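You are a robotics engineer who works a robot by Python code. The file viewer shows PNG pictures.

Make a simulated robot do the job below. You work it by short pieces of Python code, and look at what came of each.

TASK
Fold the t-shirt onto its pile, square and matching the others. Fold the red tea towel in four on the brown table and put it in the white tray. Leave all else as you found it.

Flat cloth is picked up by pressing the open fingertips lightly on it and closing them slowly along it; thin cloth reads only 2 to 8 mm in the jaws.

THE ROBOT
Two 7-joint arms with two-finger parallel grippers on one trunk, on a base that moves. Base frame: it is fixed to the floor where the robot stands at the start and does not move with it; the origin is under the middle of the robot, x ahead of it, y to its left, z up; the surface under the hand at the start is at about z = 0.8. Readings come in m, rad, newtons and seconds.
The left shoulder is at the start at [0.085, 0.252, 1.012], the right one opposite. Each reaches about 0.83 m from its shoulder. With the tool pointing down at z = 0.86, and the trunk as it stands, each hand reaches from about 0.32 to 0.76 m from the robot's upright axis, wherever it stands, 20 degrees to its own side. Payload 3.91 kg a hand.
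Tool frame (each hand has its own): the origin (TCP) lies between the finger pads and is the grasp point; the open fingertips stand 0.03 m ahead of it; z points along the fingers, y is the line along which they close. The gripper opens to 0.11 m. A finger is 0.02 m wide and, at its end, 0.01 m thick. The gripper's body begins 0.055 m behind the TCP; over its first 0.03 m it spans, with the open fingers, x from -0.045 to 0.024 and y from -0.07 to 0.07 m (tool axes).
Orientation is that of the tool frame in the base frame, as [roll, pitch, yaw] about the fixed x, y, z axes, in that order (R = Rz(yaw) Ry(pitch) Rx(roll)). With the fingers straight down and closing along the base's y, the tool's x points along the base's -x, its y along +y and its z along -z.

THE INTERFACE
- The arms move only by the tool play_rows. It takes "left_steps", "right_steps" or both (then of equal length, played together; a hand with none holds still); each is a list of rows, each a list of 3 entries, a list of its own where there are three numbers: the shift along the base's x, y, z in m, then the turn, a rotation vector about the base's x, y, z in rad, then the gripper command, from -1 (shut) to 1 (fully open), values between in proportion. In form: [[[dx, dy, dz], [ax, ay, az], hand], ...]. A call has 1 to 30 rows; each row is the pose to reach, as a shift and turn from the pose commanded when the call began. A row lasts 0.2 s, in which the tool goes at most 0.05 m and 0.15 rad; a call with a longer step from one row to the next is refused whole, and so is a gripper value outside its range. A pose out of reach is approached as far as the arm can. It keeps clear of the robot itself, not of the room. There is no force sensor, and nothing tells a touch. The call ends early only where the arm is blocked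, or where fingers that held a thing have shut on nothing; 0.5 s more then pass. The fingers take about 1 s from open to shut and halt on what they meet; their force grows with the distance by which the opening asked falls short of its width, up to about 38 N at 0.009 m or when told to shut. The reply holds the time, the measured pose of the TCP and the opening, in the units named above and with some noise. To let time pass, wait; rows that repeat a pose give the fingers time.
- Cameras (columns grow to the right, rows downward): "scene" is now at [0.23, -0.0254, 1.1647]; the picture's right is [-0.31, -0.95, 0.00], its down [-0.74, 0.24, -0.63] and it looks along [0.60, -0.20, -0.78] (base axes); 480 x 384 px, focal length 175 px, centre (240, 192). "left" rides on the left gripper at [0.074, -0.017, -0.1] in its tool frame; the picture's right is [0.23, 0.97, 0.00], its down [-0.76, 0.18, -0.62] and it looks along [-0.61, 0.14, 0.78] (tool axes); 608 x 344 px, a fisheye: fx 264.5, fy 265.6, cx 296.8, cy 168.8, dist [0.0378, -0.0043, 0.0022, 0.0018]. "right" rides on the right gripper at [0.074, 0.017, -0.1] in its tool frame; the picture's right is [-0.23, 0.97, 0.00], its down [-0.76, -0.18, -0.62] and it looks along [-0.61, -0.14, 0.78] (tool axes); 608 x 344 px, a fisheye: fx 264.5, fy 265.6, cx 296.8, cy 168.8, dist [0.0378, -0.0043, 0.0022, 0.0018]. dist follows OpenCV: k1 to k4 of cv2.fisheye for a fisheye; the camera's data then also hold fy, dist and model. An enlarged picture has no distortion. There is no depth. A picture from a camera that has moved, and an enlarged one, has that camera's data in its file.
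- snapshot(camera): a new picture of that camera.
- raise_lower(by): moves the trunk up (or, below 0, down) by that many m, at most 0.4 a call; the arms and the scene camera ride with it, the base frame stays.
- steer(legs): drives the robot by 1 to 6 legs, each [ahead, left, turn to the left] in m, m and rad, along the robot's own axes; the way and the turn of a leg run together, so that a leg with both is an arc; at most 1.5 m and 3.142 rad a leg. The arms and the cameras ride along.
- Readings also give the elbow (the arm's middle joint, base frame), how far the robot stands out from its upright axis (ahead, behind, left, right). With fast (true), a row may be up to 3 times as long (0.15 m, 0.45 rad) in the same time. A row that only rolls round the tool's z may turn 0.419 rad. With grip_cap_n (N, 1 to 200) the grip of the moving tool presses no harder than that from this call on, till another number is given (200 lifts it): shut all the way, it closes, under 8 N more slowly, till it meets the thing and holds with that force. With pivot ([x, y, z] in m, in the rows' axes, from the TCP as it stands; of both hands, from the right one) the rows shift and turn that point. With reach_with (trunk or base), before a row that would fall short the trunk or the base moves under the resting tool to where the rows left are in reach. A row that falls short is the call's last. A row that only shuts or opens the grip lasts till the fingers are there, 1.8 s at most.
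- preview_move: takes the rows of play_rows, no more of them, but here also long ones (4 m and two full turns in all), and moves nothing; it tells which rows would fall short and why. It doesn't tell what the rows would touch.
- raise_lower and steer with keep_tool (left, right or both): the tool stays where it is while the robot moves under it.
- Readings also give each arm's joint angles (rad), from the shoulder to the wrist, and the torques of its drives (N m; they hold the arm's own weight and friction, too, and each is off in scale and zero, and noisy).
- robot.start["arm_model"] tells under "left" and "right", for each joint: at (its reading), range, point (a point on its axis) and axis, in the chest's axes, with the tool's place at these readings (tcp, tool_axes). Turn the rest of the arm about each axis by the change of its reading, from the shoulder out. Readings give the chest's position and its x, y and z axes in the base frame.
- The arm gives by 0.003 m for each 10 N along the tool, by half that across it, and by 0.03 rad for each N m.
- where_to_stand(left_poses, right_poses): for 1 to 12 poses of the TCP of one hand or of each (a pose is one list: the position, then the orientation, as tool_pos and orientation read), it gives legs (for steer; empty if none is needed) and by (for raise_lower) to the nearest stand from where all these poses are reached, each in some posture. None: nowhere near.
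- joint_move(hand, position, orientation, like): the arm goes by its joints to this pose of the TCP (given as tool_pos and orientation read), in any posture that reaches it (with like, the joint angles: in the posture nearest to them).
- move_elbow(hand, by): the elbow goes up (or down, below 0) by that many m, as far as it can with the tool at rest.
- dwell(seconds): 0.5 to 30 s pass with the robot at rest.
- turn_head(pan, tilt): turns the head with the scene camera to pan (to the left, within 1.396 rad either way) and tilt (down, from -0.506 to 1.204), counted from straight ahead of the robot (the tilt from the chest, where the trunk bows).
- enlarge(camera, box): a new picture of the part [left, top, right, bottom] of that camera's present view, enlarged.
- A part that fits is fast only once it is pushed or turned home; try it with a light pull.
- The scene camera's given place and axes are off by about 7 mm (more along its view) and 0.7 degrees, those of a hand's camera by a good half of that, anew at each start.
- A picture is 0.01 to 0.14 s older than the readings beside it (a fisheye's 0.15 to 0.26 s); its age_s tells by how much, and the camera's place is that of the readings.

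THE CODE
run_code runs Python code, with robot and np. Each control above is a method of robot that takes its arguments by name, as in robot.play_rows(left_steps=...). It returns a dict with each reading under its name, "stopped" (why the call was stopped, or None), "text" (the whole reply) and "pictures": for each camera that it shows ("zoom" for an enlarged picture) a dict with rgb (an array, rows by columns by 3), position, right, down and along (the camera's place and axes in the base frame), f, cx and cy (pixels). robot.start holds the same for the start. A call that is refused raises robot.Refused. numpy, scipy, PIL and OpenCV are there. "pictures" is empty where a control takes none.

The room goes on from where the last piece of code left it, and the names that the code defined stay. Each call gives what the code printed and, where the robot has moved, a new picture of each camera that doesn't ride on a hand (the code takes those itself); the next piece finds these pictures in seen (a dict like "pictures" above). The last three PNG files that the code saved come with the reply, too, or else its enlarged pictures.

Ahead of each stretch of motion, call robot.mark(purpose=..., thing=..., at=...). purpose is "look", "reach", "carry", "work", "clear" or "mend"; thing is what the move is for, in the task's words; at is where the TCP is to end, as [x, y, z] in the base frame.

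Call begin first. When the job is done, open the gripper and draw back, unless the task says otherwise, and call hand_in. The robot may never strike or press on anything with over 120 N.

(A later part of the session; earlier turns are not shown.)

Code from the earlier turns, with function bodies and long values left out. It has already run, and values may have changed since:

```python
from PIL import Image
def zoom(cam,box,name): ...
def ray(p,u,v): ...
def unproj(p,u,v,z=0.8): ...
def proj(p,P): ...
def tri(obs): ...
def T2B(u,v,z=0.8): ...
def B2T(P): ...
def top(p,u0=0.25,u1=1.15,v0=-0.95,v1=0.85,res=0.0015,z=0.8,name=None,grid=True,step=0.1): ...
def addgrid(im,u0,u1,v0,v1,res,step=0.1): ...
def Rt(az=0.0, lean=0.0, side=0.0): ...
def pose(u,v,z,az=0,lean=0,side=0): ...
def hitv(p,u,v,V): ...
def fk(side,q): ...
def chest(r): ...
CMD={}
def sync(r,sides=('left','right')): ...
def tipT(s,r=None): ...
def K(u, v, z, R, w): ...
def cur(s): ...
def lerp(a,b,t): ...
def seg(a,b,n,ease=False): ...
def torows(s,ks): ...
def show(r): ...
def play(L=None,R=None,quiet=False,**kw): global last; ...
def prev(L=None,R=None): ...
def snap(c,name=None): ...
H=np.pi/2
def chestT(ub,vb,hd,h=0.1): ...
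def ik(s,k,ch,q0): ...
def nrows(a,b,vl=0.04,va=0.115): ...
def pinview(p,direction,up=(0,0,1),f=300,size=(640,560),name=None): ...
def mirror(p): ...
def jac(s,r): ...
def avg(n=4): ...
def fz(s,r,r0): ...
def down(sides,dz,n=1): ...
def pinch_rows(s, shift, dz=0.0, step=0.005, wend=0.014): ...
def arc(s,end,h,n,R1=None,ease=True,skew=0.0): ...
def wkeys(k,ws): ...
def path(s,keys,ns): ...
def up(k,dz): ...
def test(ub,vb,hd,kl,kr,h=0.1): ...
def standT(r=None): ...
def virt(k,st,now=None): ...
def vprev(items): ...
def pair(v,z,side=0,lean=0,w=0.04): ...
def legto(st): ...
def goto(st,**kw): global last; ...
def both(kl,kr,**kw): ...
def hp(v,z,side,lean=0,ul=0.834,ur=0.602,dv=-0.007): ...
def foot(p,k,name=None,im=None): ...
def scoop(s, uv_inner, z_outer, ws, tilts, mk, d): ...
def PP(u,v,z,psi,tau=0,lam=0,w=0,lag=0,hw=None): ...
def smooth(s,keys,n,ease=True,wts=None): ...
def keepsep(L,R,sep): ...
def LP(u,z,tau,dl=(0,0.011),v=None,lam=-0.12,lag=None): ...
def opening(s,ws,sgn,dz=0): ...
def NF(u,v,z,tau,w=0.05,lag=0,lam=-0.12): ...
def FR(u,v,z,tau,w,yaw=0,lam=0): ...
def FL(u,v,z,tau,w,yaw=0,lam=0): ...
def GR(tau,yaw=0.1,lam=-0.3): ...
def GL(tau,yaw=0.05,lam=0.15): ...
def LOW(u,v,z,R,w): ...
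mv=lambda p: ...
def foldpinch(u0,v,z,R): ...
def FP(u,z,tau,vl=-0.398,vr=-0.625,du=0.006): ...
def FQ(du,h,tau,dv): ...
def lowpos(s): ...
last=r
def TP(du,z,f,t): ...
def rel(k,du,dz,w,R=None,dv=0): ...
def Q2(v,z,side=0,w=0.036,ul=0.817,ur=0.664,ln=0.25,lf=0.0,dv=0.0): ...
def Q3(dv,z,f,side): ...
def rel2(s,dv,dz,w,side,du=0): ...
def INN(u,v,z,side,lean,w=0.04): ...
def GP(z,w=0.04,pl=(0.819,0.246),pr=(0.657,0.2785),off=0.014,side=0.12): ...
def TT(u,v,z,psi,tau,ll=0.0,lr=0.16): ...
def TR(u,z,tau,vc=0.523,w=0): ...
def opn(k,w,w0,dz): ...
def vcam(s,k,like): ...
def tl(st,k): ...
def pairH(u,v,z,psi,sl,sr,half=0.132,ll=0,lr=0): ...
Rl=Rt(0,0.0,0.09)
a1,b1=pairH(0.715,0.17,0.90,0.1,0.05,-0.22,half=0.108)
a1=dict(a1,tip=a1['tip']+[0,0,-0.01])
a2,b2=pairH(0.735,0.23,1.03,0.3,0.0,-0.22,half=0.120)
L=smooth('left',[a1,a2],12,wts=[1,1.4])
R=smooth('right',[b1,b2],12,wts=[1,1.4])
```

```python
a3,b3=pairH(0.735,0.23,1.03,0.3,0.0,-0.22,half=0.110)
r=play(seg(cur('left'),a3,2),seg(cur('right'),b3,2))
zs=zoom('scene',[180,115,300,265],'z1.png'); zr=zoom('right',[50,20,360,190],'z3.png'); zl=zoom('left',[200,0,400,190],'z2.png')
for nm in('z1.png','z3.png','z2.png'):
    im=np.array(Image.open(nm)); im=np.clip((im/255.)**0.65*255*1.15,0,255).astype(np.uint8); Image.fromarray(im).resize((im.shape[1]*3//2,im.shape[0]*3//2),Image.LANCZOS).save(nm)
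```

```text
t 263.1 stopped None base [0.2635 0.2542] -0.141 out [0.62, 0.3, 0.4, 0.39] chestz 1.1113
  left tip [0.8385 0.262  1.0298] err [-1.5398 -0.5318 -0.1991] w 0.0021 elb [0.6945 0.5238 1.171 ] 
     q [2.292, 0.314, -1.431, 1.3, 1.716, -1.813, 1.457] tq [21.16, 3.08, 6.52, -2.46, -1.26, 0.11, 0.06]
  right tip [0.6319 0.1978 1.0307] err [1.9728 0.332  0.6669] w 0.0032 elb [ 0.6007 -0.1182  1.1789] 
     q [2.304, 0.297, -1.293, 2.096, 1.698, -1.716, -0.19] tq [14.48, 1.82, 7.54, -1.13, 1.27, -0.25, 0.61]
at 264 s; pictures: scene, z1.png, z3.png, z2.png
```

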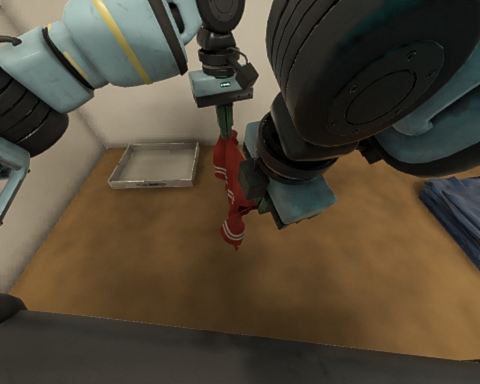

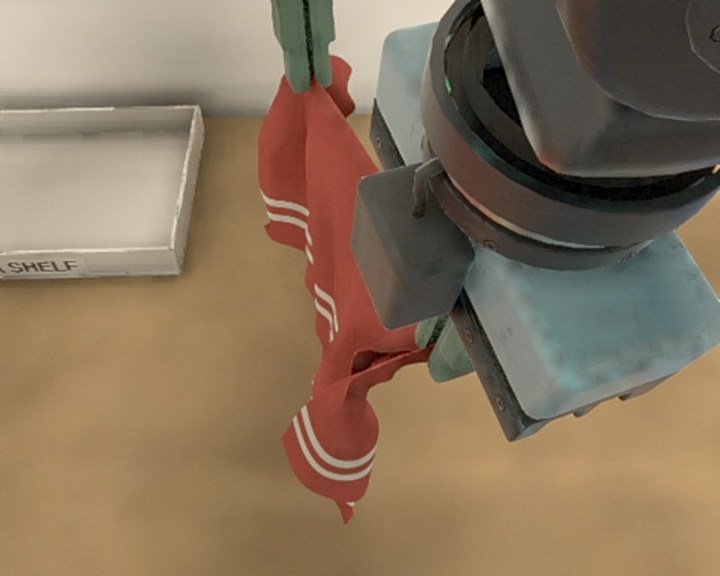

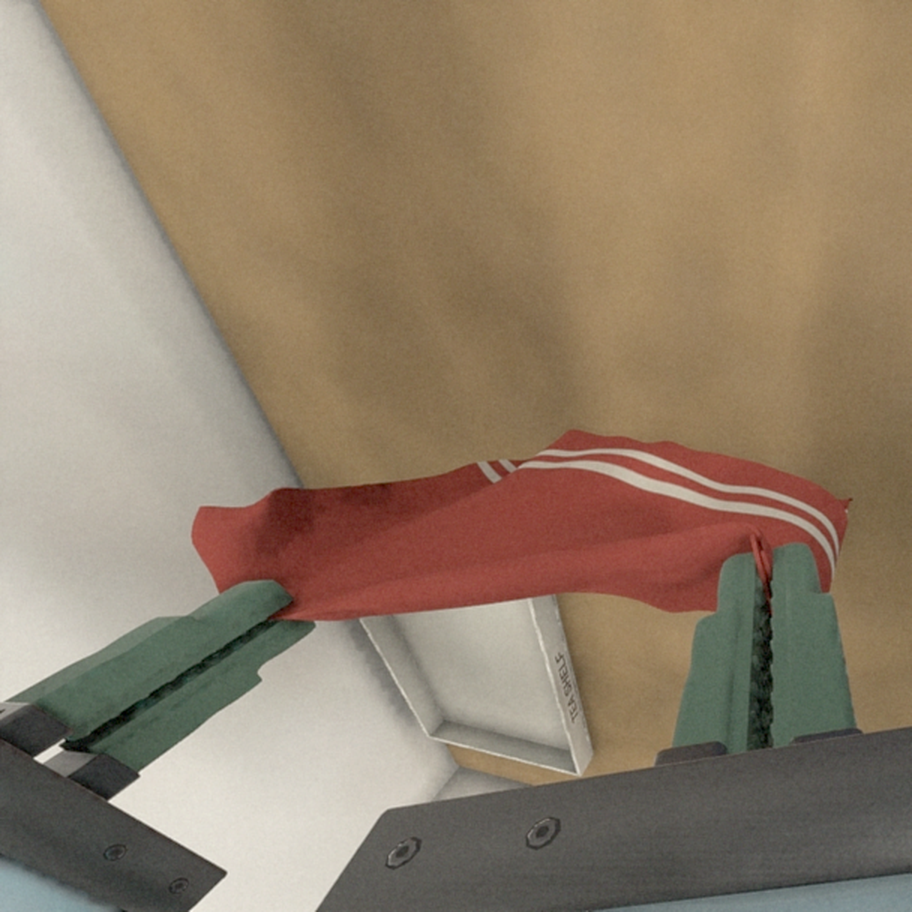

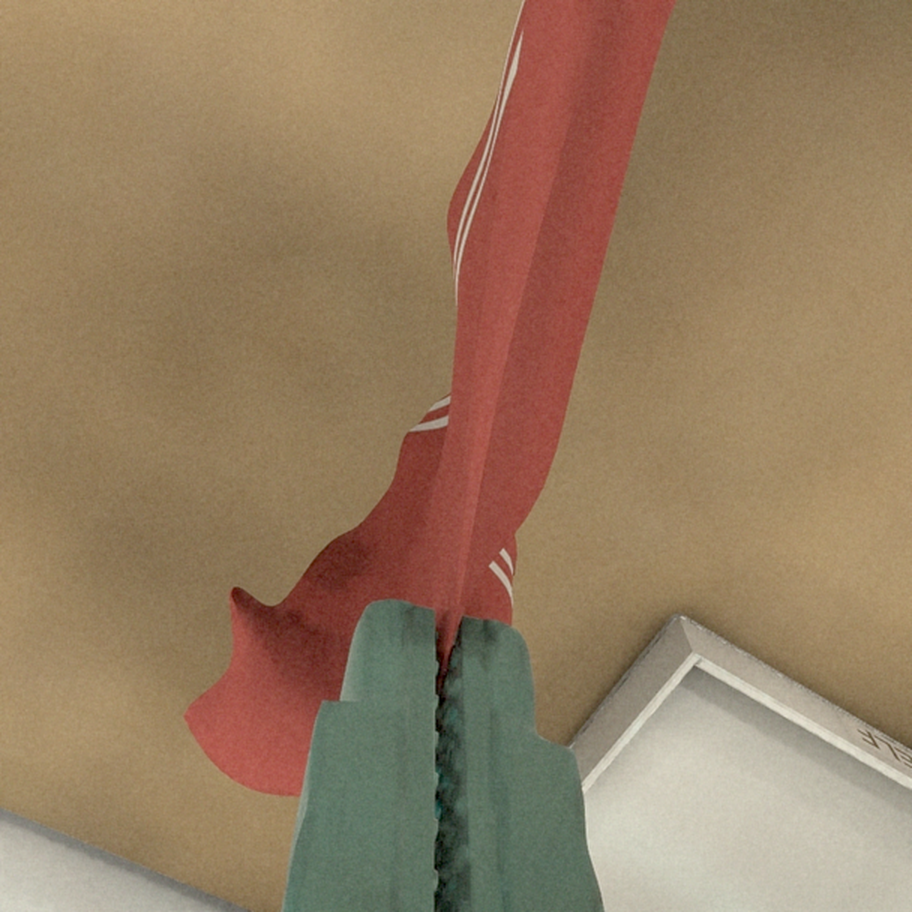

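```python
qL=np.array(last['left_joint angles']); qR=np.array(last['right_joint angles']); st=standT()
SEP=0.213
def pr2(u,v,z,psi,sl,sr,ll=0,lr=0):   # (u,v): right tip
    c,s=np.cos(psi),np.sin(psi)
    return K(u+SEP*c,v+SEP*s,z,Rt(psi,ll,sl),0),K(u,v,z,Rt(H+psi,lr,sr),0)
psi=0.2; d=np.array([np.cos(psi),np.sin(psi),0]); e=np.array([-np.sin(psi),np.cos(psi),0])
for rt in [np.array([0.61,0.07,0.812]),np.array([0.60,0.09,0.812])]:
  for sl in (0.3,0.5):
    items=[('touch',)+pr2(*(rt+0.20*e+[0,0,0.19]),psi,0.0,-0.22),('laid',)+pr2(*rt,psi,sl,-0.22),
    ('f2 start',K(*(rt+0.165*e),Rt(-H+psi,0,0.1),0.04),pr2(*rt,psi,sl,-0.22)[1]),
    ('f2 end',K(*(rt+0.165*e+0.262*d),Rt(-H+psi,0,-0.3),0.0),K(*(rt+0.262*d),Rt(H+psi,0,0.3),0.0))]
    print(rt,sl); prev([a for _,a,b in items],[b for _,a,b in items])
for nm,a,b in items:
    print(nm,B2T(a['tip']).round(3),B2T(b['tip']).round(3)); test(*st,a,b)
```

```text
[0.61  0.07  0.812] 0.3
left hand would fall short: row 2 (row 2: the arm would meet the robot's body; short by 0.03 m and 0.035 rad; another posture of the arm reaches the last pose; with reach_with the robot looks for a place from which the rows are in reach)
right hand would fall short: row 4 (row 4: the arm is stretched; short by 0.008 m and 0.017 rad; the last pose is in reach with the trunk moved by -0.05 m; with reach_with the robot looks for a place from which the rows are in reach)
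[0.61  0.07  0.812] 0.5
left hand would fall short: row 2, 3 (row 2: the arm would meet the robot's body; short by 0.066 m and 0.122 rad; another posture of the arm reaches the last pose; with reach_with the robot looks for a place from which the rows are in reach)
right hand would fall short: row 4 (row 4: the arm is stretched; short by 0.008 m and 0.017 rad; the last pose is in reach with the trunk moved by -0.05 m; with reach_with the robot looks for a place from which the rows are in reach)
[0.6   0.09  0.812] 0.3
left hand would fall short: row 2 (row 2: the arm would meet the robot's body; short by 0.005 m and 0.0 rad; another posture of the arm reaches the last pose; with reach_with the robot looks for a place from which the rows are in reach)
right hand would fall short: row 4 (row 4: the arm is stretched; short by 0.006 m and 0.017 rad; the last pose is in reach with the trunk moved by -0.05 m; with reach_with the robot looks for a place from which the rows are in reach)
[0.6   0.09  0.812] 0.5
left hand would fall short: row 2, 3 (row 2: the arm would meet the robot's body; short by 0.044 m and 0.07 rad; another posture of the arm reaches the last pose; with reach_with the robot looks for a place from which the rows are in reach)
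right hand would fall short: row 4 (row 4: the arm is stretched; short by 0.006 m and 0.017 rad; the last pose is in reach with the trunk moved by -0.05 m; with reach_with the robot looks for a place from which the rows are in reach)
touch [0.769 0.328 1.002] [0.56  0.286 1.002]
   left [ 2.24  0.6  -1.42  1.79  1.75 -1.78  1.56] 0.0 0.0 elbow [0.68 0.61 1.15]
   right [ 2.33 -0.03 -1.36  2.1   1.67 -1.67  0.23] 0.0 0.0 elbow [ 0.62 -0.01  1.19]
laid [0.809 0.132 0.812] [0.6   0.09  0.812]
   left [ 1.9  -0.38 -1.57  0.53  1.26 -1.86  1.23] 0.016 0.073 elbow [0.64 0.3  1.05]
   right [ 1.89  0.68 -1.69  2.43  1.07 -1.5  -0.13] 0.0 0.0 elbow [ 0.54 -0.23  1.05]
f2 start [0.567 0.252 0.812] [0.6   0.09  0.812]
   left [ 2.02  0.28 -1.79  2.32  1.29 -1.51  0.84] 0.0 0.0 elbow [0.7  0.51 1.08]
   right [ 1.89  0.68 -1.69  2.43  1.07 -1.5  -0.13] 0.0 0.0 elbow [ 0.54 -0.23  1.05]
f2 end [0.824 0.304 0.812] [0.857 0.142 0.812]
   left [ 1.88  0.41 -1.49  1.25  1.67 -1.63 -0.39] 0.0 0.0 elbow [0.69 0.55 1.04]
   right [ 1.94 -0.3  -1.53  0.19  1.51 -1.73 -1.42] 0.003 0.014 elbow [0.62 0.08 1.06]
at 264 s; pictures: scene
```

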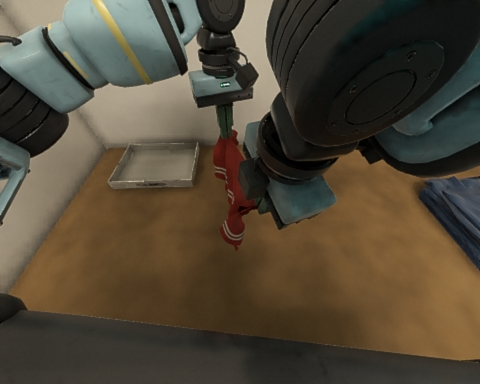

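```python
psi=0.33; d=np.array([np.cos(psi),np.sin(psi),0]); e=np.array([-np.sin(psi),np.cos(psi),0]); rt=np.array([0.605,0.088,0.80])
def lay(x,h,sl,ll=0): return pr2(*(rt+(0.205-x)*e+[0,0,h]),psi,sl,-0.2,ll=ll)
k0=lay(-0.005,0.222,0.0)
n=7; L=seg(cur('left'),k0[0],n,True); R=seg(cur('right'),k0[1],n,True)
ks=[lay(0.02,0.188,0.03),lay(0.07,0.145,0.12,0.03),lay(0.125,0.095,0.22,0.06),lay(0.175,0.045,0.3,0.1),lay(0.205,0.016,0.35,0.1)]
sv=dict(CMD)
def setc(s,k): CMD[s]=dict(p=k['tip']-0.03*k['R'][:,2],R=k['R'],w=k['w'])
setc('left',k0[0]); setc('right',k0[1])
L+=smooth('left',[k[0] for k in ks],17,wts=[.8,1,1,1,.7]); R+=smooth('right',[k[1] for k in ks],17,wts=[.8,1,1,1,.7])
CMD.update(sv)
print([round(np.linalg.norm(a['tip']-b['tip']),3) for a,b in zip(L,R)])
prev(L,R)
```

```text
[np.float64(0.219), np.float64(0.218), np.float64(0.217), np.float64(0.216), np.float64(0.215), np.float64(0.214), np.float64(0.213), np.float64(0.213), np.float64(0.213), np.float64(0.213), np.float64(0.213), np.float64(0.213), np.float64(0.213), np.float64(0.213), np.float64(0.213), np.float64(0.213), np.float64(0.213), np.float64(0.213), np.float64(0.213), np.float64(0.213), np.float64(0.213), np.float64(0.213), np.float64(0.213), np.float64(0.213)]
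right hand would fall short: row 6, 7, 8, 9, 10, 11, 12, 13, 14, 15, 16, 17, 18, 19, 20, 21, 22, 23, 24 (row 6: the arm would meet the robot's body; short by 0.013 m and 0.0 rad; another posture of the arm reaches the last pose; with reach_with the robot looks for a place from which the rows are in reach)
at 264 s; pictures: scene
```

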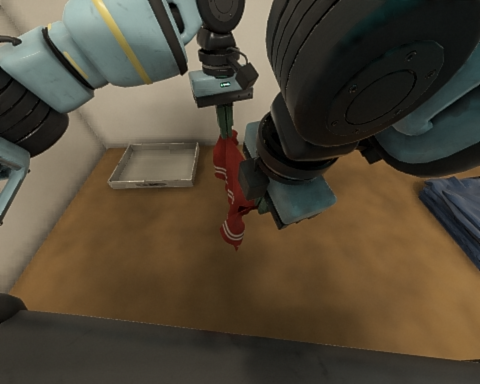

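```python
rt=np.array([0.618,0.085,0.80])
def lay(x,h,sl,ll=0,sr=-0.2): return pr2(*(rt+(0.205-x)*e+[0,0,h]),psi,sl,sr,ll=ll)
k0=lay(-0.005,0.222,0.0,0,-0.08)
n=7; L=seg(cur('left'),k0[0],n,True); R=seg(cur('right'),k0[1],n,True)
ks=[lay(0.02,0.188,0.03,0,-0.09),lay(0.07,0.145,0.12,0.03,-0.13),lay(0.125,0.095,0.2,0.08,-0.18),lay(0.175,0.045,0.27,0.12,-0.22),lay(0.205,0.016,0.3,0.14,-0.25)]
sv=dict(CMD); setc('left',k0[0]); setc('right',k0[1])
L+=smooth('left',[k[0] for k in ks],17,wts=[.8,1,1,1,.7]); R+=smooth('right',[k[1] for k in ks],17,wts=[.8,1,1,1,.7])
CMD.update(sv)
a={'left_steps':torows('left',L),'right_steps':torows('right',R)}; t=robot.preview_move(**a)['text']; print(t)
if t.startswith('every row'):
    robot.mark(purpose='mend',thing='red tea towel',at=list(map(float,L[-1]['tip']-0.03*L[-1]['R'][:,2])))
    r=play(L,R)
    pl=snap('left','a_left.png'); pr=snap('right','a_right.png'); zs=zoom('scene',[165,170,325,298],'z1.png')
```

```text
every row is in reach
t 268.9 stopped None base [0.2635 0.2542] -0.141 out [0.62, 0.3, 0.32, 0.52] chestz 1.1118
  left tip [0.8193 0.1539 0.8159] err [-0.1938 -0.1426 -0.067 ] w 0.0021 elb [0.6689 0.3523 1.0719] 
     q [2.009, -0.213, -1.737, 0.819, 1.463, -1.703, 1.487] tq [20.24, 0.83, 4.67, -0.92, -0.67, -0.1, 0.06]
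  right tip [0.6185 0.0845 0.8155] err [ 0.5204 -0.472  -0.4702] w 0.0032 elb [ 0.5325 -0.2365  1.0631] 
     q [1.958, 0.723, -1.724, 2.4, 1.089, -1.403, -0.321] tq [13.15, 1.52, 5.96, 0.98, 0.24, -0.06, 0.53]
at 269 s; pictures: scene, a_left.png, a_right.png, z1.png
```

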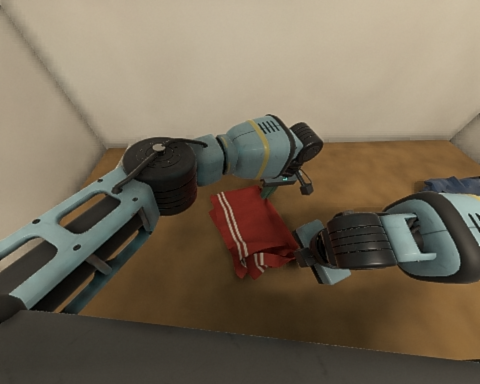

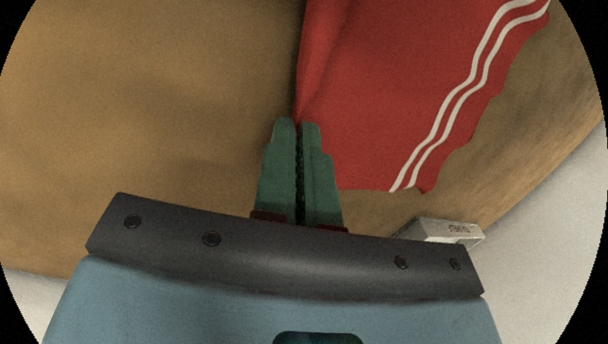

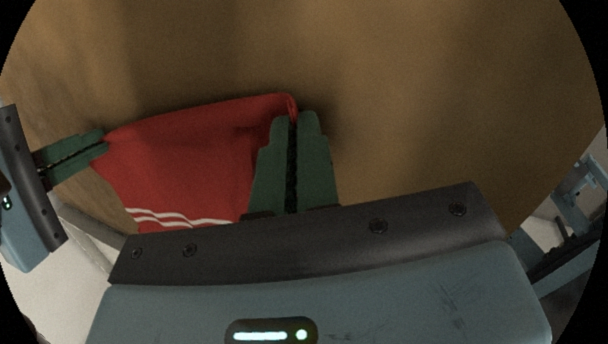

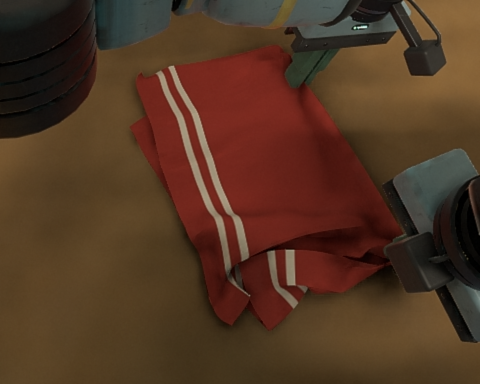

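```python
zs=zoom('scene',[198,178,318,284],'z1.png')
im=np.array(Image.open('z1.png')); im=np.clip((im/255.)**0.65*255*1.15,0,255).astype(np.uint8); Image.fromarray(im).resize((im.shape[1]*2,im.shape[0]*2),Image.LANCZOS).save('z1.png')
im=top(zs,0.50,0.92,0.03,0.40,0.0005,0.806,'t1.png',step=0.05)
zl=zoom('left',[290,0,570,210],'z2.png')
```

```text
at 269 s; pictures: z1.png, t1.png, z2.png
```

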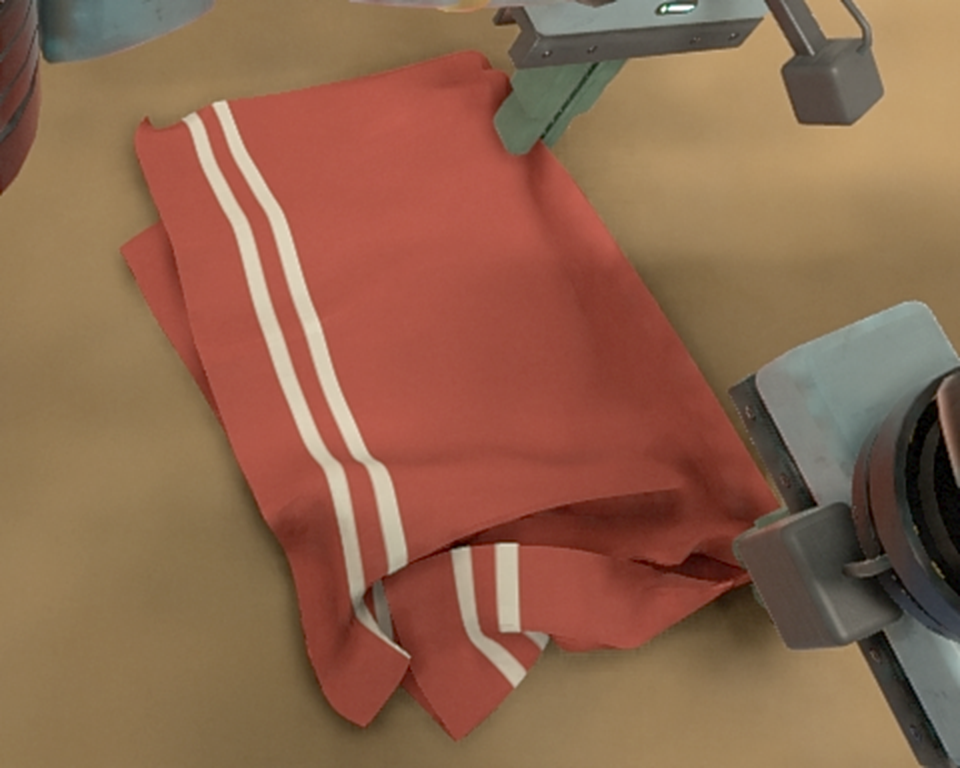

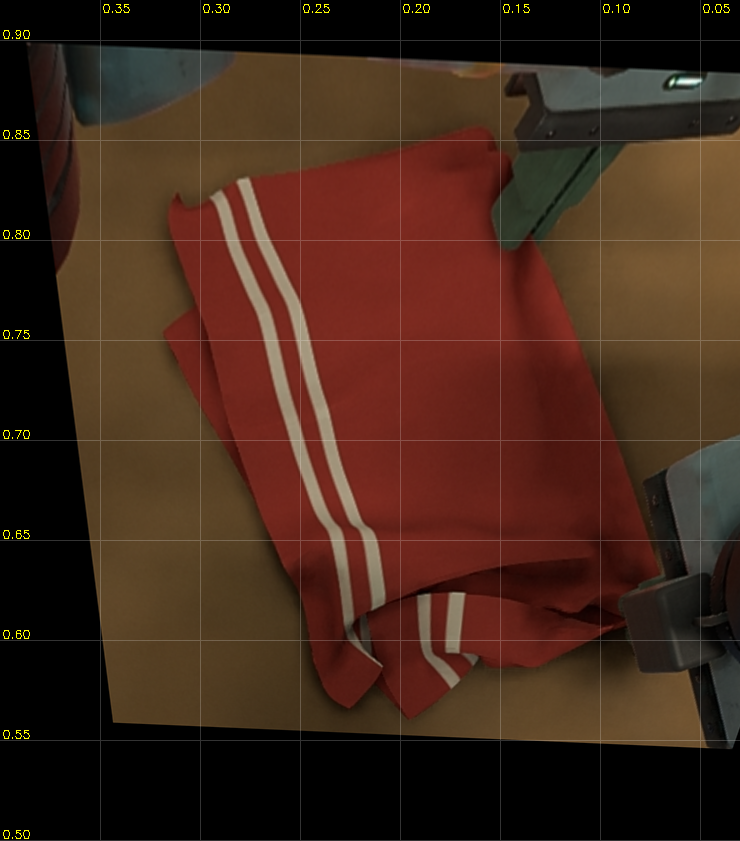

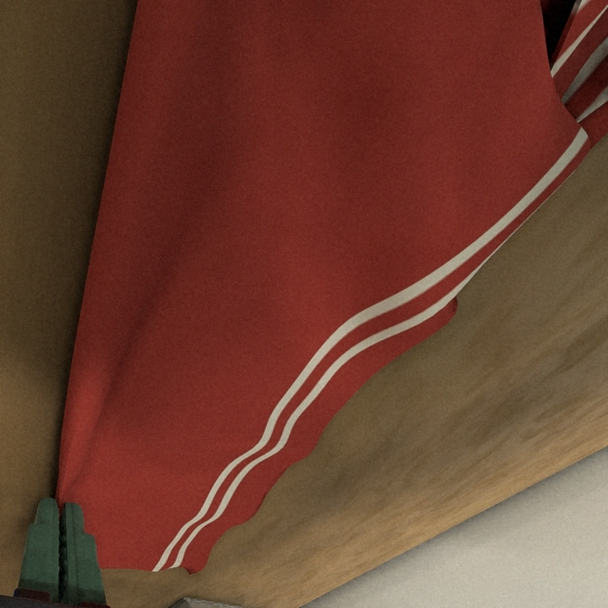

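```python
l0=cur('left'); r0=cur('right')
def away(k,w,dirT,dz):
    y=k['R'][:,1]; y=y*np.sign(y@T2B(*dirT)); return dict(tip=k['tip']+y*(w-0.003)/2*0.8+np.array([0,0,dz]),R=k['R'],w=w)
l1=away(l0,0.026,-e,0.002); r1=away(r0,0.026,-d,0.002)
l2=dict(l1,tip=l1['tip']+T2B(0.002,0,0.04)); r2=dict(r1,tip=r1['tip']+T2B(0.0,-0.004,0.04))
l3=K(0.835,0.31,0.885,Rt(0.3,0.0,0.0),0.04); r3=K(0.60,0.04,0.92,Rt(H-0.2,0.25,0.0),0.04)
L=seg(dict(l0,w=0.008),l1,3)+[l1]; R=seg(dict(r0,w=0.008),r1,3)+[r1]
sv=dict(CMD); setc('left',l1); setc('right',r1)
L+=smooth('left',[l2,l3],10,wts=[1,2.5]); R+=smooth('right',[r2,r3],10,wts=[1,2.5]); CMD.update(sv)
t=robot.preview_move(left_steps=torows('left',L),right_steps=torows('right',R))['text']; print(t)
if t.startswith('every row'):
    robot.mark(purpose='mend',thing='red tea towel',at=list(map(float,l3['tip']-0.03*l3['R'][:,2])))
    r=play(L,R)
    pl=snap('left','a_left.png'); pr=snap('right','a_right.png'); zs=zoom('scene',[198,178,318,284],'z1.png')
    im=np.array(Image.open('z1.png')); im=np.clip((im/255.)**0.65*255*1.15,0,255).astype(np.uint8); Image.fromarray(im).resize((im.shape[1]*2,im.shape[0]*2),Image.LANCZOS).save('z1.png')
```

```text
every row is in reach
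t 272.3 stopped None base [0.2635 0.2542] -0.141 out [0.61, 0.3, 0.45, 0.58] chestz 1.11
  left tip [0.8354 0.3108 0.8852] err [0.4415 0.8354 0.2002] w 0.0381 elb [0.6914 0.584  1.099 ] 
     q [2.084, 0.503, -1.546, 1.539, 1.569, -1.59, 1.482] tq [19.62, -0.08, 7.4, -0.48, 0.06, -0.06, 0.04]
  right tip [0.6004 0.0397 0.9194] err [ 0.4339 -0.2686 -0.5599] w 0.0406 elb [ 0.4618 -0.2936  1.1069] 
     q [2.11, 1.0, -1.47, 2.382, 1.695, -1.395, -0.124] tq [12.65, 0.61, 7.23, -1.26, 0.18, 0.18, 0.57]
at 272 s; pictures: scene, a_left.png, a_right.png, z1.png
```

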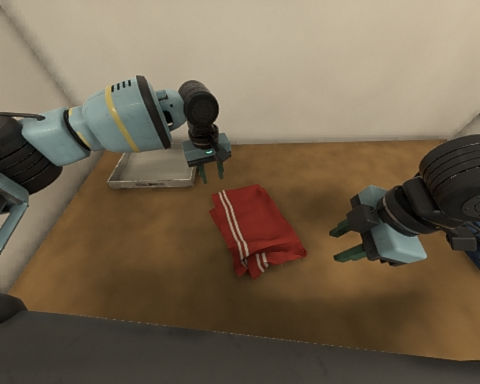

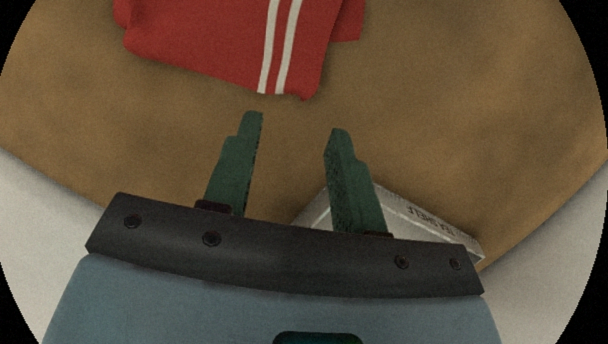

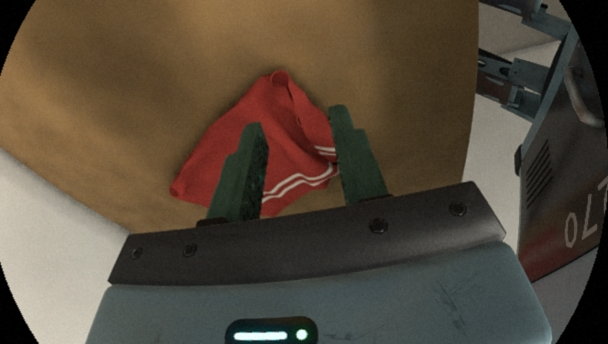

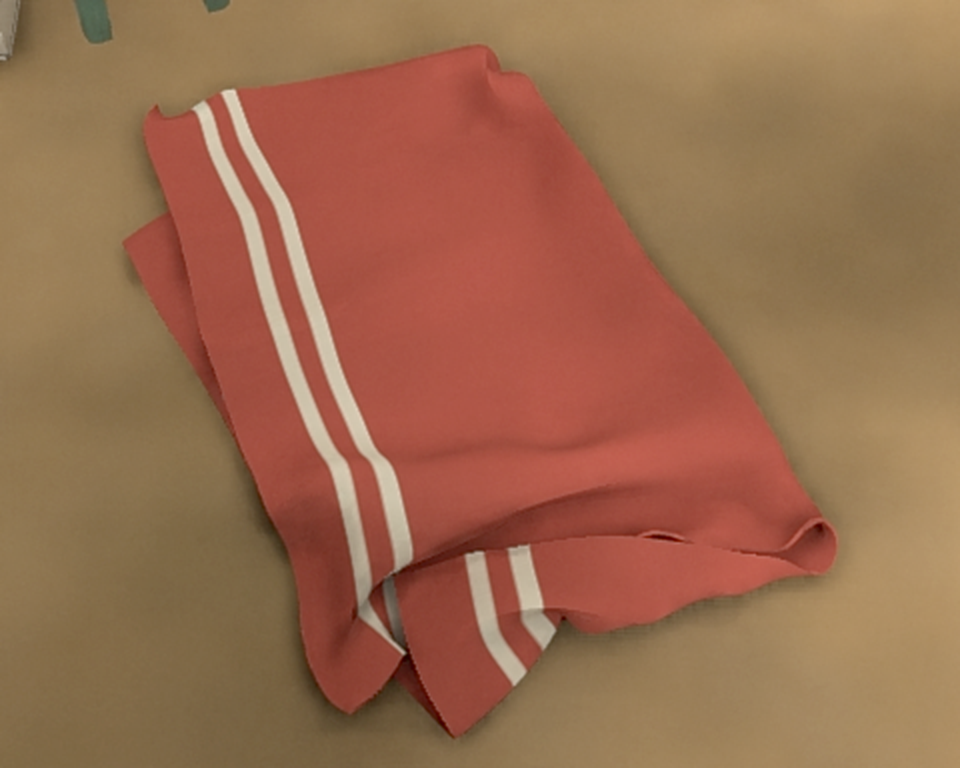

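```python
def bz(cam,box,nm,sc=1.5):
    z=zoom(cam,box,nm); im=np.array(Image.open(nm)); im=np.clip((im/255.)**0.65*255*1.15,0,255).astype(np.uint8); Image.fromarray(im).resize((int(im.shape[1]*sc),int(im.shape[0]*sc)),Image.LANCZOS).save(nm); return z
zs2=bz('scene',[228,232,308,284],'z1.png',2)
zr=bz('right',[230,60,370,200],'z3.png')
im=top(zs,0.50,0.92,0.03,0.40,0.0005,0.806,'t1.png',step=0.05)
```

```text
at 272 s; pictures: z1.png, z3.png, t1.png
```

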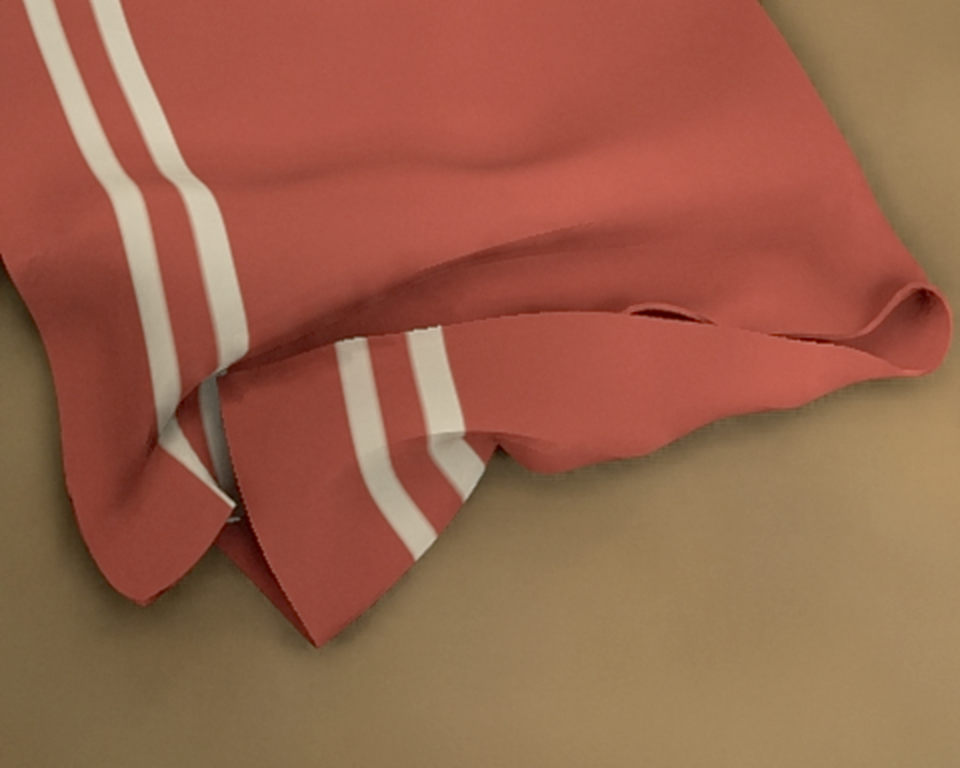

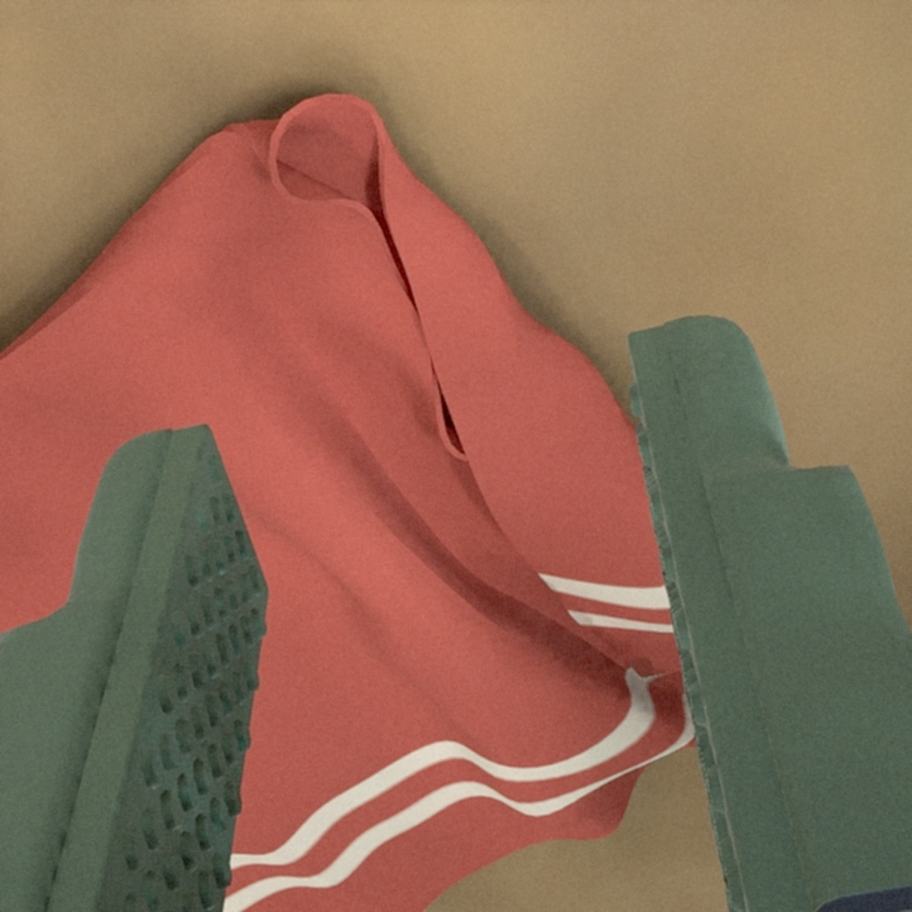

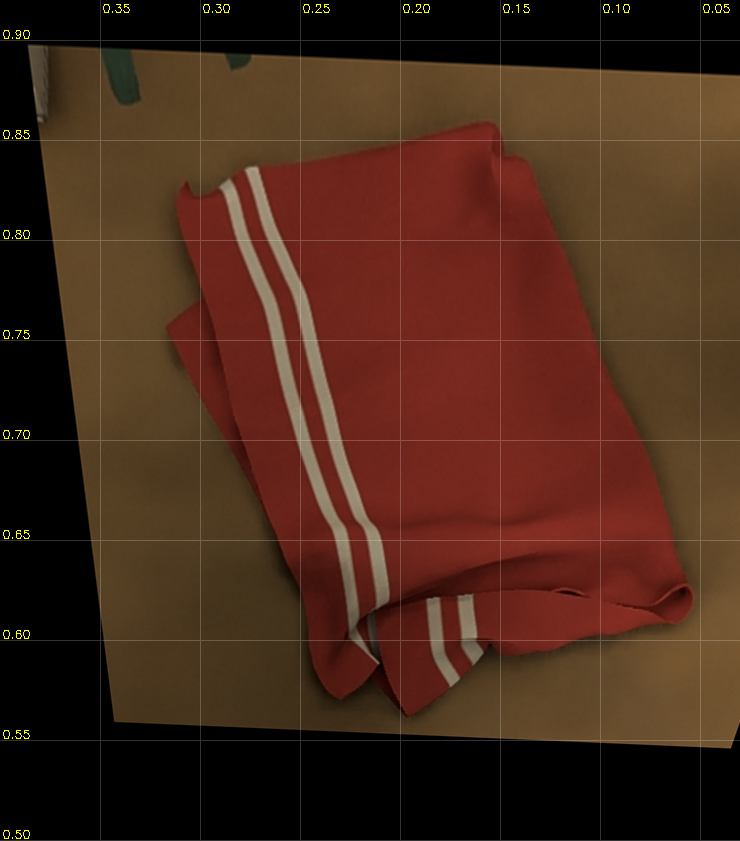

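```python
qL=np.array(last['left_joint angles']); qR=np.array(last['right_joint angles']); st=standT()
def PP(u,v,z,psi,side,half=0.128,ll=0,lr=0,w=0):
    c,s=np.cos(psi),np.sin(psi)
    return K(u+half*c,v+half*s,z,Rt(psi,ll,side),w),K(u-half*c,v-half*s,z,Rt(psi,lr,side),w)
g=(K(0.825,0.315,0.805,Rt(0.3,0,-0.1),0.03),K(0.585,0.232,0.805,Rt(0.3,0,-0.1),0.03))
prev([g[0]],[g[1]]); test(*st,*g)
for psi in (0.75,):
  for (u,v) in [(0.70,0.27),(0.74,0.27)]:
    for side in (-0.6,0,0.6):
        a,b=PP(u,v,1.185,psi,side); m=PP(0.72,0.27,1.0,0.5,side/2); print('--',psi,u,v,side); prev([m[0],a],[m[1],b]); test(*st,a,b)
```

```text
every row is in reach
   left [ 1.92  0.58 -1.59  1.63  1.44 -1.37  1.49] 0.0 0.0 elbow [0.68 0.61 1.06]
   right [ 1.9   0.09 -1.69  2.03  1.34 -1.63  1.51] 0.0 0.0 elbow [ 0.62 -0.05  1.04]
-- 0.75 0.7 0.27 -0.6
right hand would fall short: row 2 (row 2: the arm would meet the robot's body; short by 0.111 m and 0.244 rad; the last pose is in reach with the trunk moved by 0.1 m; with reach_with the robot looks for a place from which the rows are in reach)
   left [ 2.43  0.85 -1.18  1.86  1.76 -1.56  2.  ] 0.0 0.0 elbow [0.62 0.69 1.2 ]
   right [ 2.95  0.09 -1.48  1.81  2.03 -1.95  0.78] 0.0 0.0 elbow [ 0.51 -0.03  1.36]
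-- 0.75 0.7 0.27 0
right hand would fall short: row 2 (row 2: the arm would meet the robot's body; short by 0.076 m and 0.105 rad; the last pose is in reach with the trunk moved by 0.05 m; with reach_with the robot looks for a place from which the rows are in reach)
   left [ 2.64  0.5  -1.5   1.35  2.   -1.99  1.85] 0.0 0.0 elbow [0.64 0.59 1.27]
   right [ 2.77  0.28 -1.41  1.69  2.29 -1.8   0.66] 0.0 0.0 elbow [ 0.54 -0.1   1.32]
-- 0.75 0.7 0.27 0.6
left hand would fall short: row 2 (row 2: joint 3, 6 at its end (1 is at the shoulder); short by 0.047 m and 0.105 rad; no clear posture reaches the last pose from here; it does with the base 0.1 m ahead and 0.0 to the left and the trunk moved by 0.15; it does with the tool turned by [-0.244, -0.105, 0.0] rad about the base axes; with reach_with the robot looks for a place from which the rows are in reach)
   left [ 2.95  0.01 -2.55  1.    2.61 -1.99  1.33] 0.02 0.133 elbow [0.6  0.45 1.34]
   right [ 2.5   0.44 -1.31  1.64  2.55 -1.65  0.57] 0.0 0.0 elbow [ 0.56 -0.16  1.24]
-- 0.75 0.74 0.27 -0.6
right hand would fall short: row 2 (row 2: the arm would meet the robot's body; short by 0.1 m and 0.227 rad; the last pose is in reach with the trunk moved by 0.1 m; with reach_with the robot looks for a place from which the rows are in reach)
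   left [ 2.41  0.8  -1.2   1.72  1.72 -1.55  1.9 ] 0.0 0.0 elbow [0.63 0.68 1.2 ]
   right [ 2.88  0.07 -1.51  1.72  1.93 -1.97  0.68] 0.0 0.0 elbow [ 0.53 -0.03  1.35]
-- 0.75 0.74 0.27 0
right hand would fall short: row 2 (row 2: the arm would meet the robot's body; short by 0.048 m and 0.07 rad; the last pose is in reach with the trunk moved by 0.05 m; with reach_with the robot looks for a place from which the rows are in reach)
   left [ 2.63  0.43 -1.55  1.15  1.95 -1.99  1.7 ] 0.0 0.0 elbow [0.65 0.57 1.27]
   right [ 2.72  0.24 -1.41  1.57  2.21 -1.84  0.57] 0.0 0.0 elbow [ 0.55 -0.09  1.3 ]
-- 0.75 0.74 0.27 0.6
left hand would fall short: row 2 (row 2: joint 3, 6 at its end (1 is at the shoulder); short by 0.066 m and 0.157 rad; no clear posture reaches the last pose from here; it does with the base 0.1 m ahead and 0.0 to the left and the trunk moved by 0.15; it does with the tool turned by [-0.471, -0.227, 0.0] rad about the base axes; with reach_with the robot looks for a place from which the rows are in reach)
   left [ 2.9   0.   -2.55  0.89  2.55 -1.99  1.27] 0.024 0.188 elbow [0.61 0.44 1.33]
   right [ 2.47  0.37 -1.32  1.47  2.49 -1.73  0.5 ] 0.0 0.0 elbow [ 0.58 -0.14  1.23]
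at 272 s; pictures: scene
```

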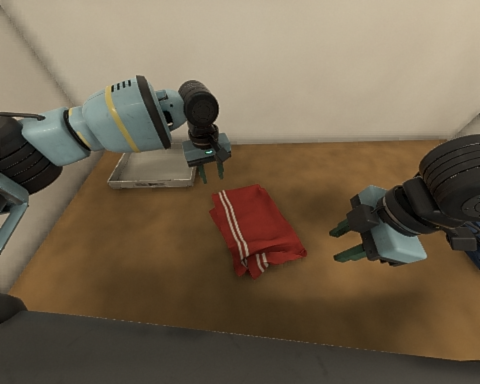

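```python
S2=(0.21,0.28,-0.28)
psb=0.57; db=np.array([np.cos(psb),np.sin(psb),0]); eb=np.array([-np.sin(psb),np.cos(psb),0])
Dm=np.array([0.65,0.25,0.8])
g=(K(0.825,0.31,0.805,Rt(0.3,0,-0.05),0.035),K(0.593,0.237,0.805,Rt(0.25,0,-0.05),0.03))
m1=PP(*(Dm-0.09*eb+[0,0,0.12]),0.5,-0.2); m2=PP(*(Dm-0.2*eb+[0,0,0.2]),psb,0.0); m3=PP(*(Dm-0.02*eb+[0,0,0.012]),psb,-0.45)
vprev([(S2,*x) for x in (g,m1,m2,m1,m3)])
for x in (g,m2,m3): print(B2T(x[0]['tip']).round(3),B2T(x[1]['tip']).round(3)); test(*S2,*x)
```

```text
every row is in reach
[0.825 0.31  0.805] [0.593 0.237 0.805]
   left [ 1.94  0.62 -1.59  1.47  1.47 -1.4   1.44] 0.0 0.0 elbow [0.67 0.59 1.06]
   right [ 1.94  0.03 -1.68  1.77  1.39 -1.53  1.22] 0.0 0.0 elbow [ 0.53 -0.05  1.06]
[0.866 0.151 1.   ] [0.65  0.013 1.   ]
   left [ 2.26 -0.09 -1.51  0.46  1.61 -1.75  1.41] 0.0 0.0 elbow [0.64 0.36 1.17]
   right [ 2.32  0.57 -1.54  1.75  1.8  -1.69  0.34] 0.0 0.0 elbow [ 0.44 -0.21  1.18]
[0.769 0.302 0.812] [0.553 0.164 0.812]
   left [ 1.78  0.91 -1.49  1.99  1.16 -1.08  1.98] 0.0 0.0 elbow [0.62 0.68 1.04]
   right [ 1.95  0.05 -1.78  2.06  1.18 -1.86  1.17] 0.0 0.0 elbow [ 0.53 -0.06  1.05]
at 272 s; pictures: scene
```

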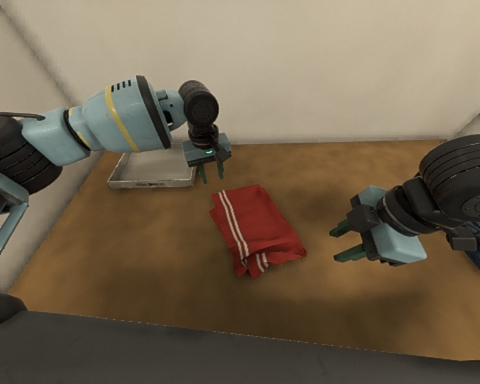

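```python
robot.mark(purpose='mend',thing='red tea towel',at=list(map(float,g[1]['tip']+[0,0,0.03])))
r=goto(S2,keep_tool='left')
CMD['left']['w']=0.04; CMD['right']['w']=0.04
hl=K(0.826,0.308,0.845,Rt(0.3,0,-0.05),0.036); hr=K(0.593,0.24,0.85,Rt(0.25,0,-0.05),0.032)
n=nrows(cur('right'),hr)+2
mid=lerp(cur('right'),hr,0.55); mid['tip']=mid['tip']+[0,0,0.015]
R=smooth('right',[mid,hr],n); L=seg(cur('left'),hl,n,True)
t=robot.preview_move(left_steps=torows('left',L),right_steps=torows('right',R))['text']; print(t,n)
if t.startswith('every row'):
    r=play(L,R)
    zl=zoom('left',[200,20,400,180],'z2.png'); foot(zl,dict(hl,tip=T2B(0.826,0.308,0.803)),'z2.png')
    zr=zoom('right',[190,10,410,180],'z3.png'); foot(zr,dict(hr,tip=T2B(0.593,0.24,0.803)),'z3.png')
```

```text
t 274.3 stopped None base [0.2097 0.2827] -0.285 out [0.64, 0.3, 0.48, 0.58] chestz 1.1098
  left tip [0.8358 0.3112 0.8851] err [0. 0. 0.] w 0.0381 elb [0.6748 0.5744 1.0998] 
     q [2.091, 0.583, -1.553, 1.417, 1.571, -1.585, 1.412] tq [20.26, -0.23, 7.27, 0.15, 0.05, 0.02, 0.04]
  right tip [0.5143 0.0206 0.9195] err [0. 0. 0.] w 0.0406 elb [ 0.3312 -0.2906  1.1069] 
     q [2.112, 1.002, -1.47, 2.382, 1.696, -1.396, -0.126] tq [12.86, 0.19, 7.26, -1.46, 0.36, 0.19, 0.54]
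every row is in reach 11
t 276.9 stopped None base [0.2095 0.2828] -0.285 out [0.63, 0.3, 0.49, 0.31] chestz 1.1097
  left tip [0.8258 0.3075 0.8452] err [-0.159  -0.5379  0.234 ] w 0.0353 elb [0.6707 0.5858 1.0779] 
     q [2.014, 0.616, -1.56, 1.489, 1.515, -1.487, 1.456] tq [19.43, 1.03, 7.34, 0.87, 0.0, 0.22, 0.01]
  right tip [0.5921 0.2401 0.8498] err [-0.8859  0.1363 -0.1616] w 0.0318 elb [ 0.5342 -0.0517  1.0971] 
     q [2.091, 0.024, -1.662, 1.791, 1.536, -1.531, 1.239] tq [16.69, 0.81, 8.55, -0.67, 0.28, -0.07, 0.67]
at 277 s; pictures: scene, z2.png, z3.png
```

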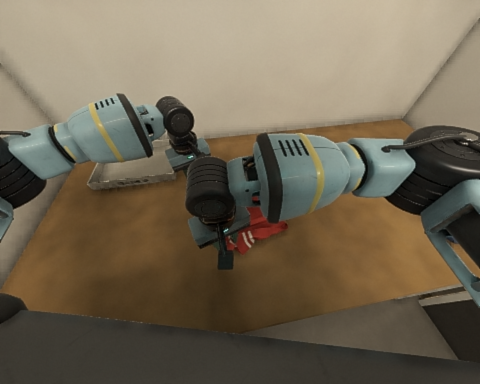

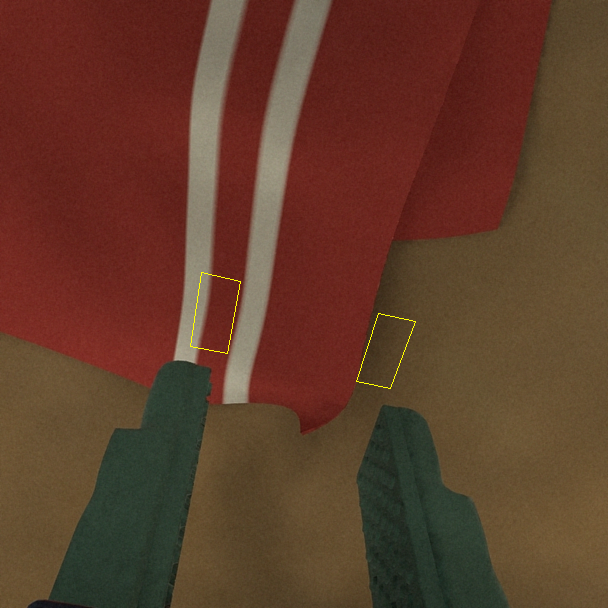

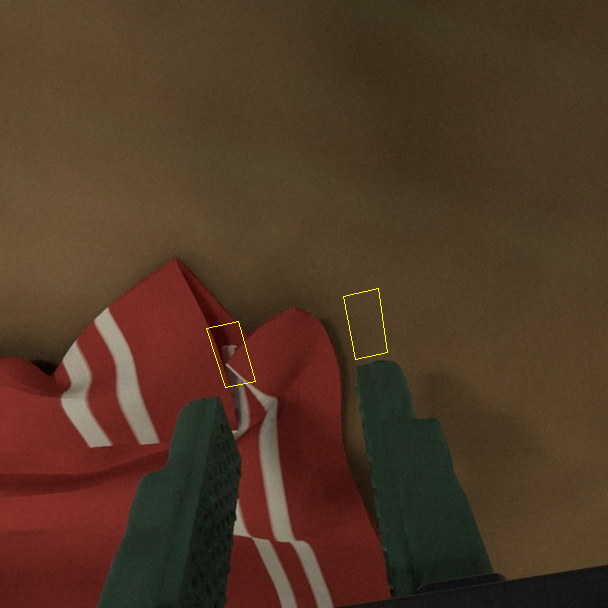

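```python
zr2=bz('right',[245,85,345,185],'z3.png',1.5)
im=top(zr2,0.55,0.67,0.17,0.29,0.0002,0.806,'t1.png',step=0.02)
im=np.array(Image.open('t1.png')); Image.fromarray(np.clip((im/255.)**0.65*255*1.15,0,255).astype(np.uint8)).save('t1.png')
im=top(zl,0.74,0.87,0.24,0.36,0.0002,0.804,'t2.png',step=0.02)
```

```text
at 277 s; pictures: z3.png, t1.png, t2.png
```

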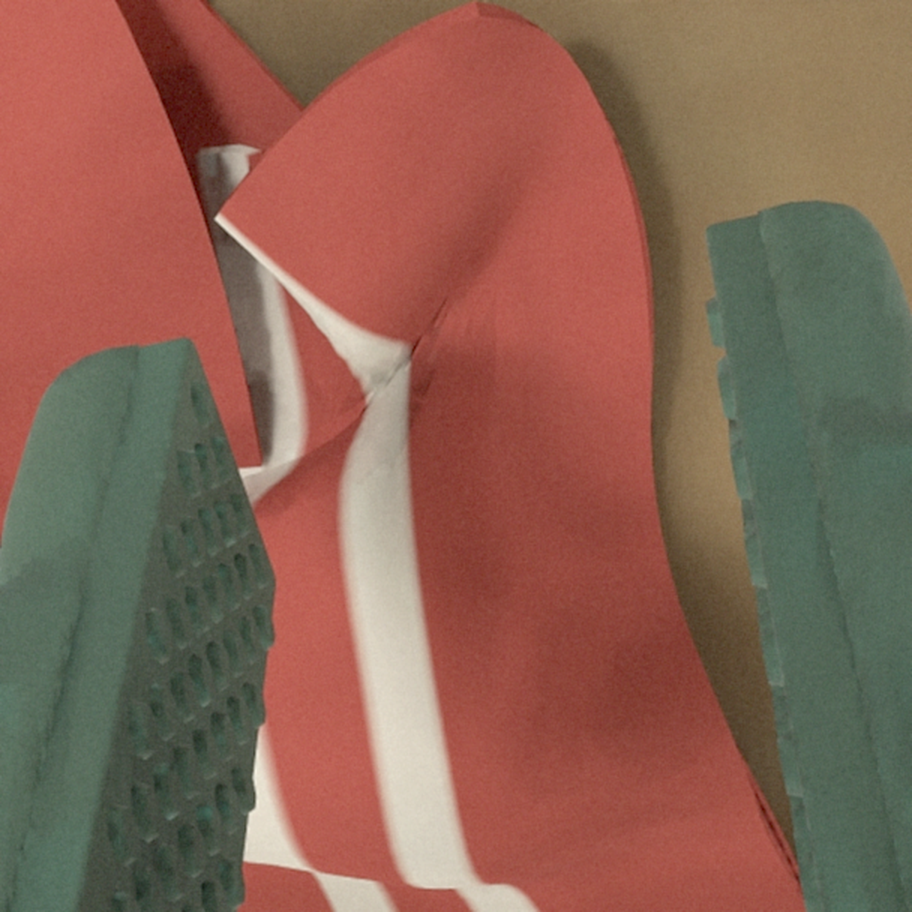

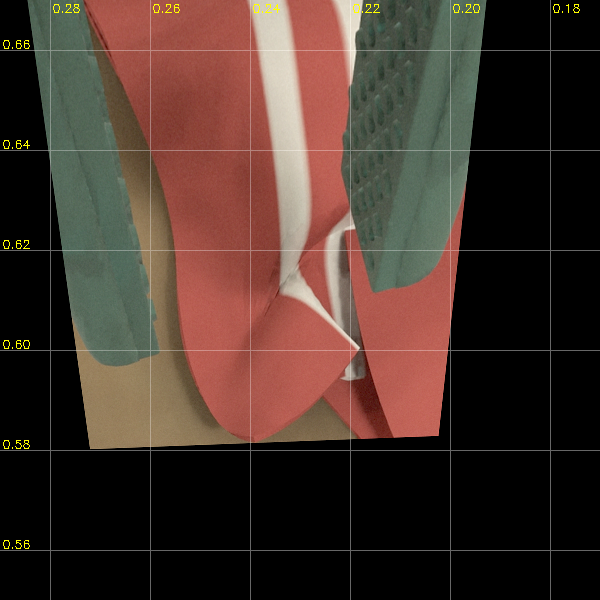

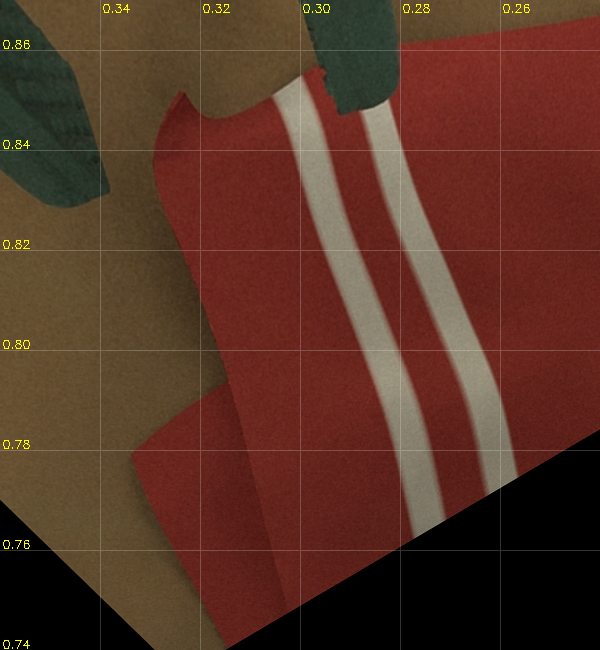

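```python
Rl=Rt(0.3,0,-0.04); Rr=Rt(0.45,0,-0.07)
L=path('left',[K(0.833,0.317,0.822,Rl,0.036),K(0.833,0.317,0.805,Rl,0.036)],[2,3])
R=path('right',[K(0.587,0.2424,0.826,Rr,0.032),K(0.587,0.2424,0.806,Rr,0.032)],[2,3])
r=play(L,R,quiet=True)
for i in range(4):
    es={s:(tipT(s,last)-tipT(s))[2] for s in('left','right')}; print({s:(tipT(s)[2].round(4),round(x*1000,1)) for s,x in es.items()})
    todo=[s for s in es if es[s]<0.0013 and tipT(s)[2]>0.7985]
    if not todo: break
    down(todo,0.002)
zl=bz('left',[210,50,400,200],'z2.png',1); zr=bz('right',[205,50,385,200],'z3.png',1)
```

```text
{'left': (np.float64(0.805), np.float64(0.4)), 'right': (np.float64(0.806), np.float64(0.5))}
{'left': (np.float64(0.803), np.float64(2.1)), 'right': (np.float64(0.804), np.float64(0.3))}
{'left': (np.float64(0.803), np.float64(2.1)), 'right': (np.float64(0.802), np.float64(1.8))}
at 279 s; pictures: scene, z2.png, z3.png
```

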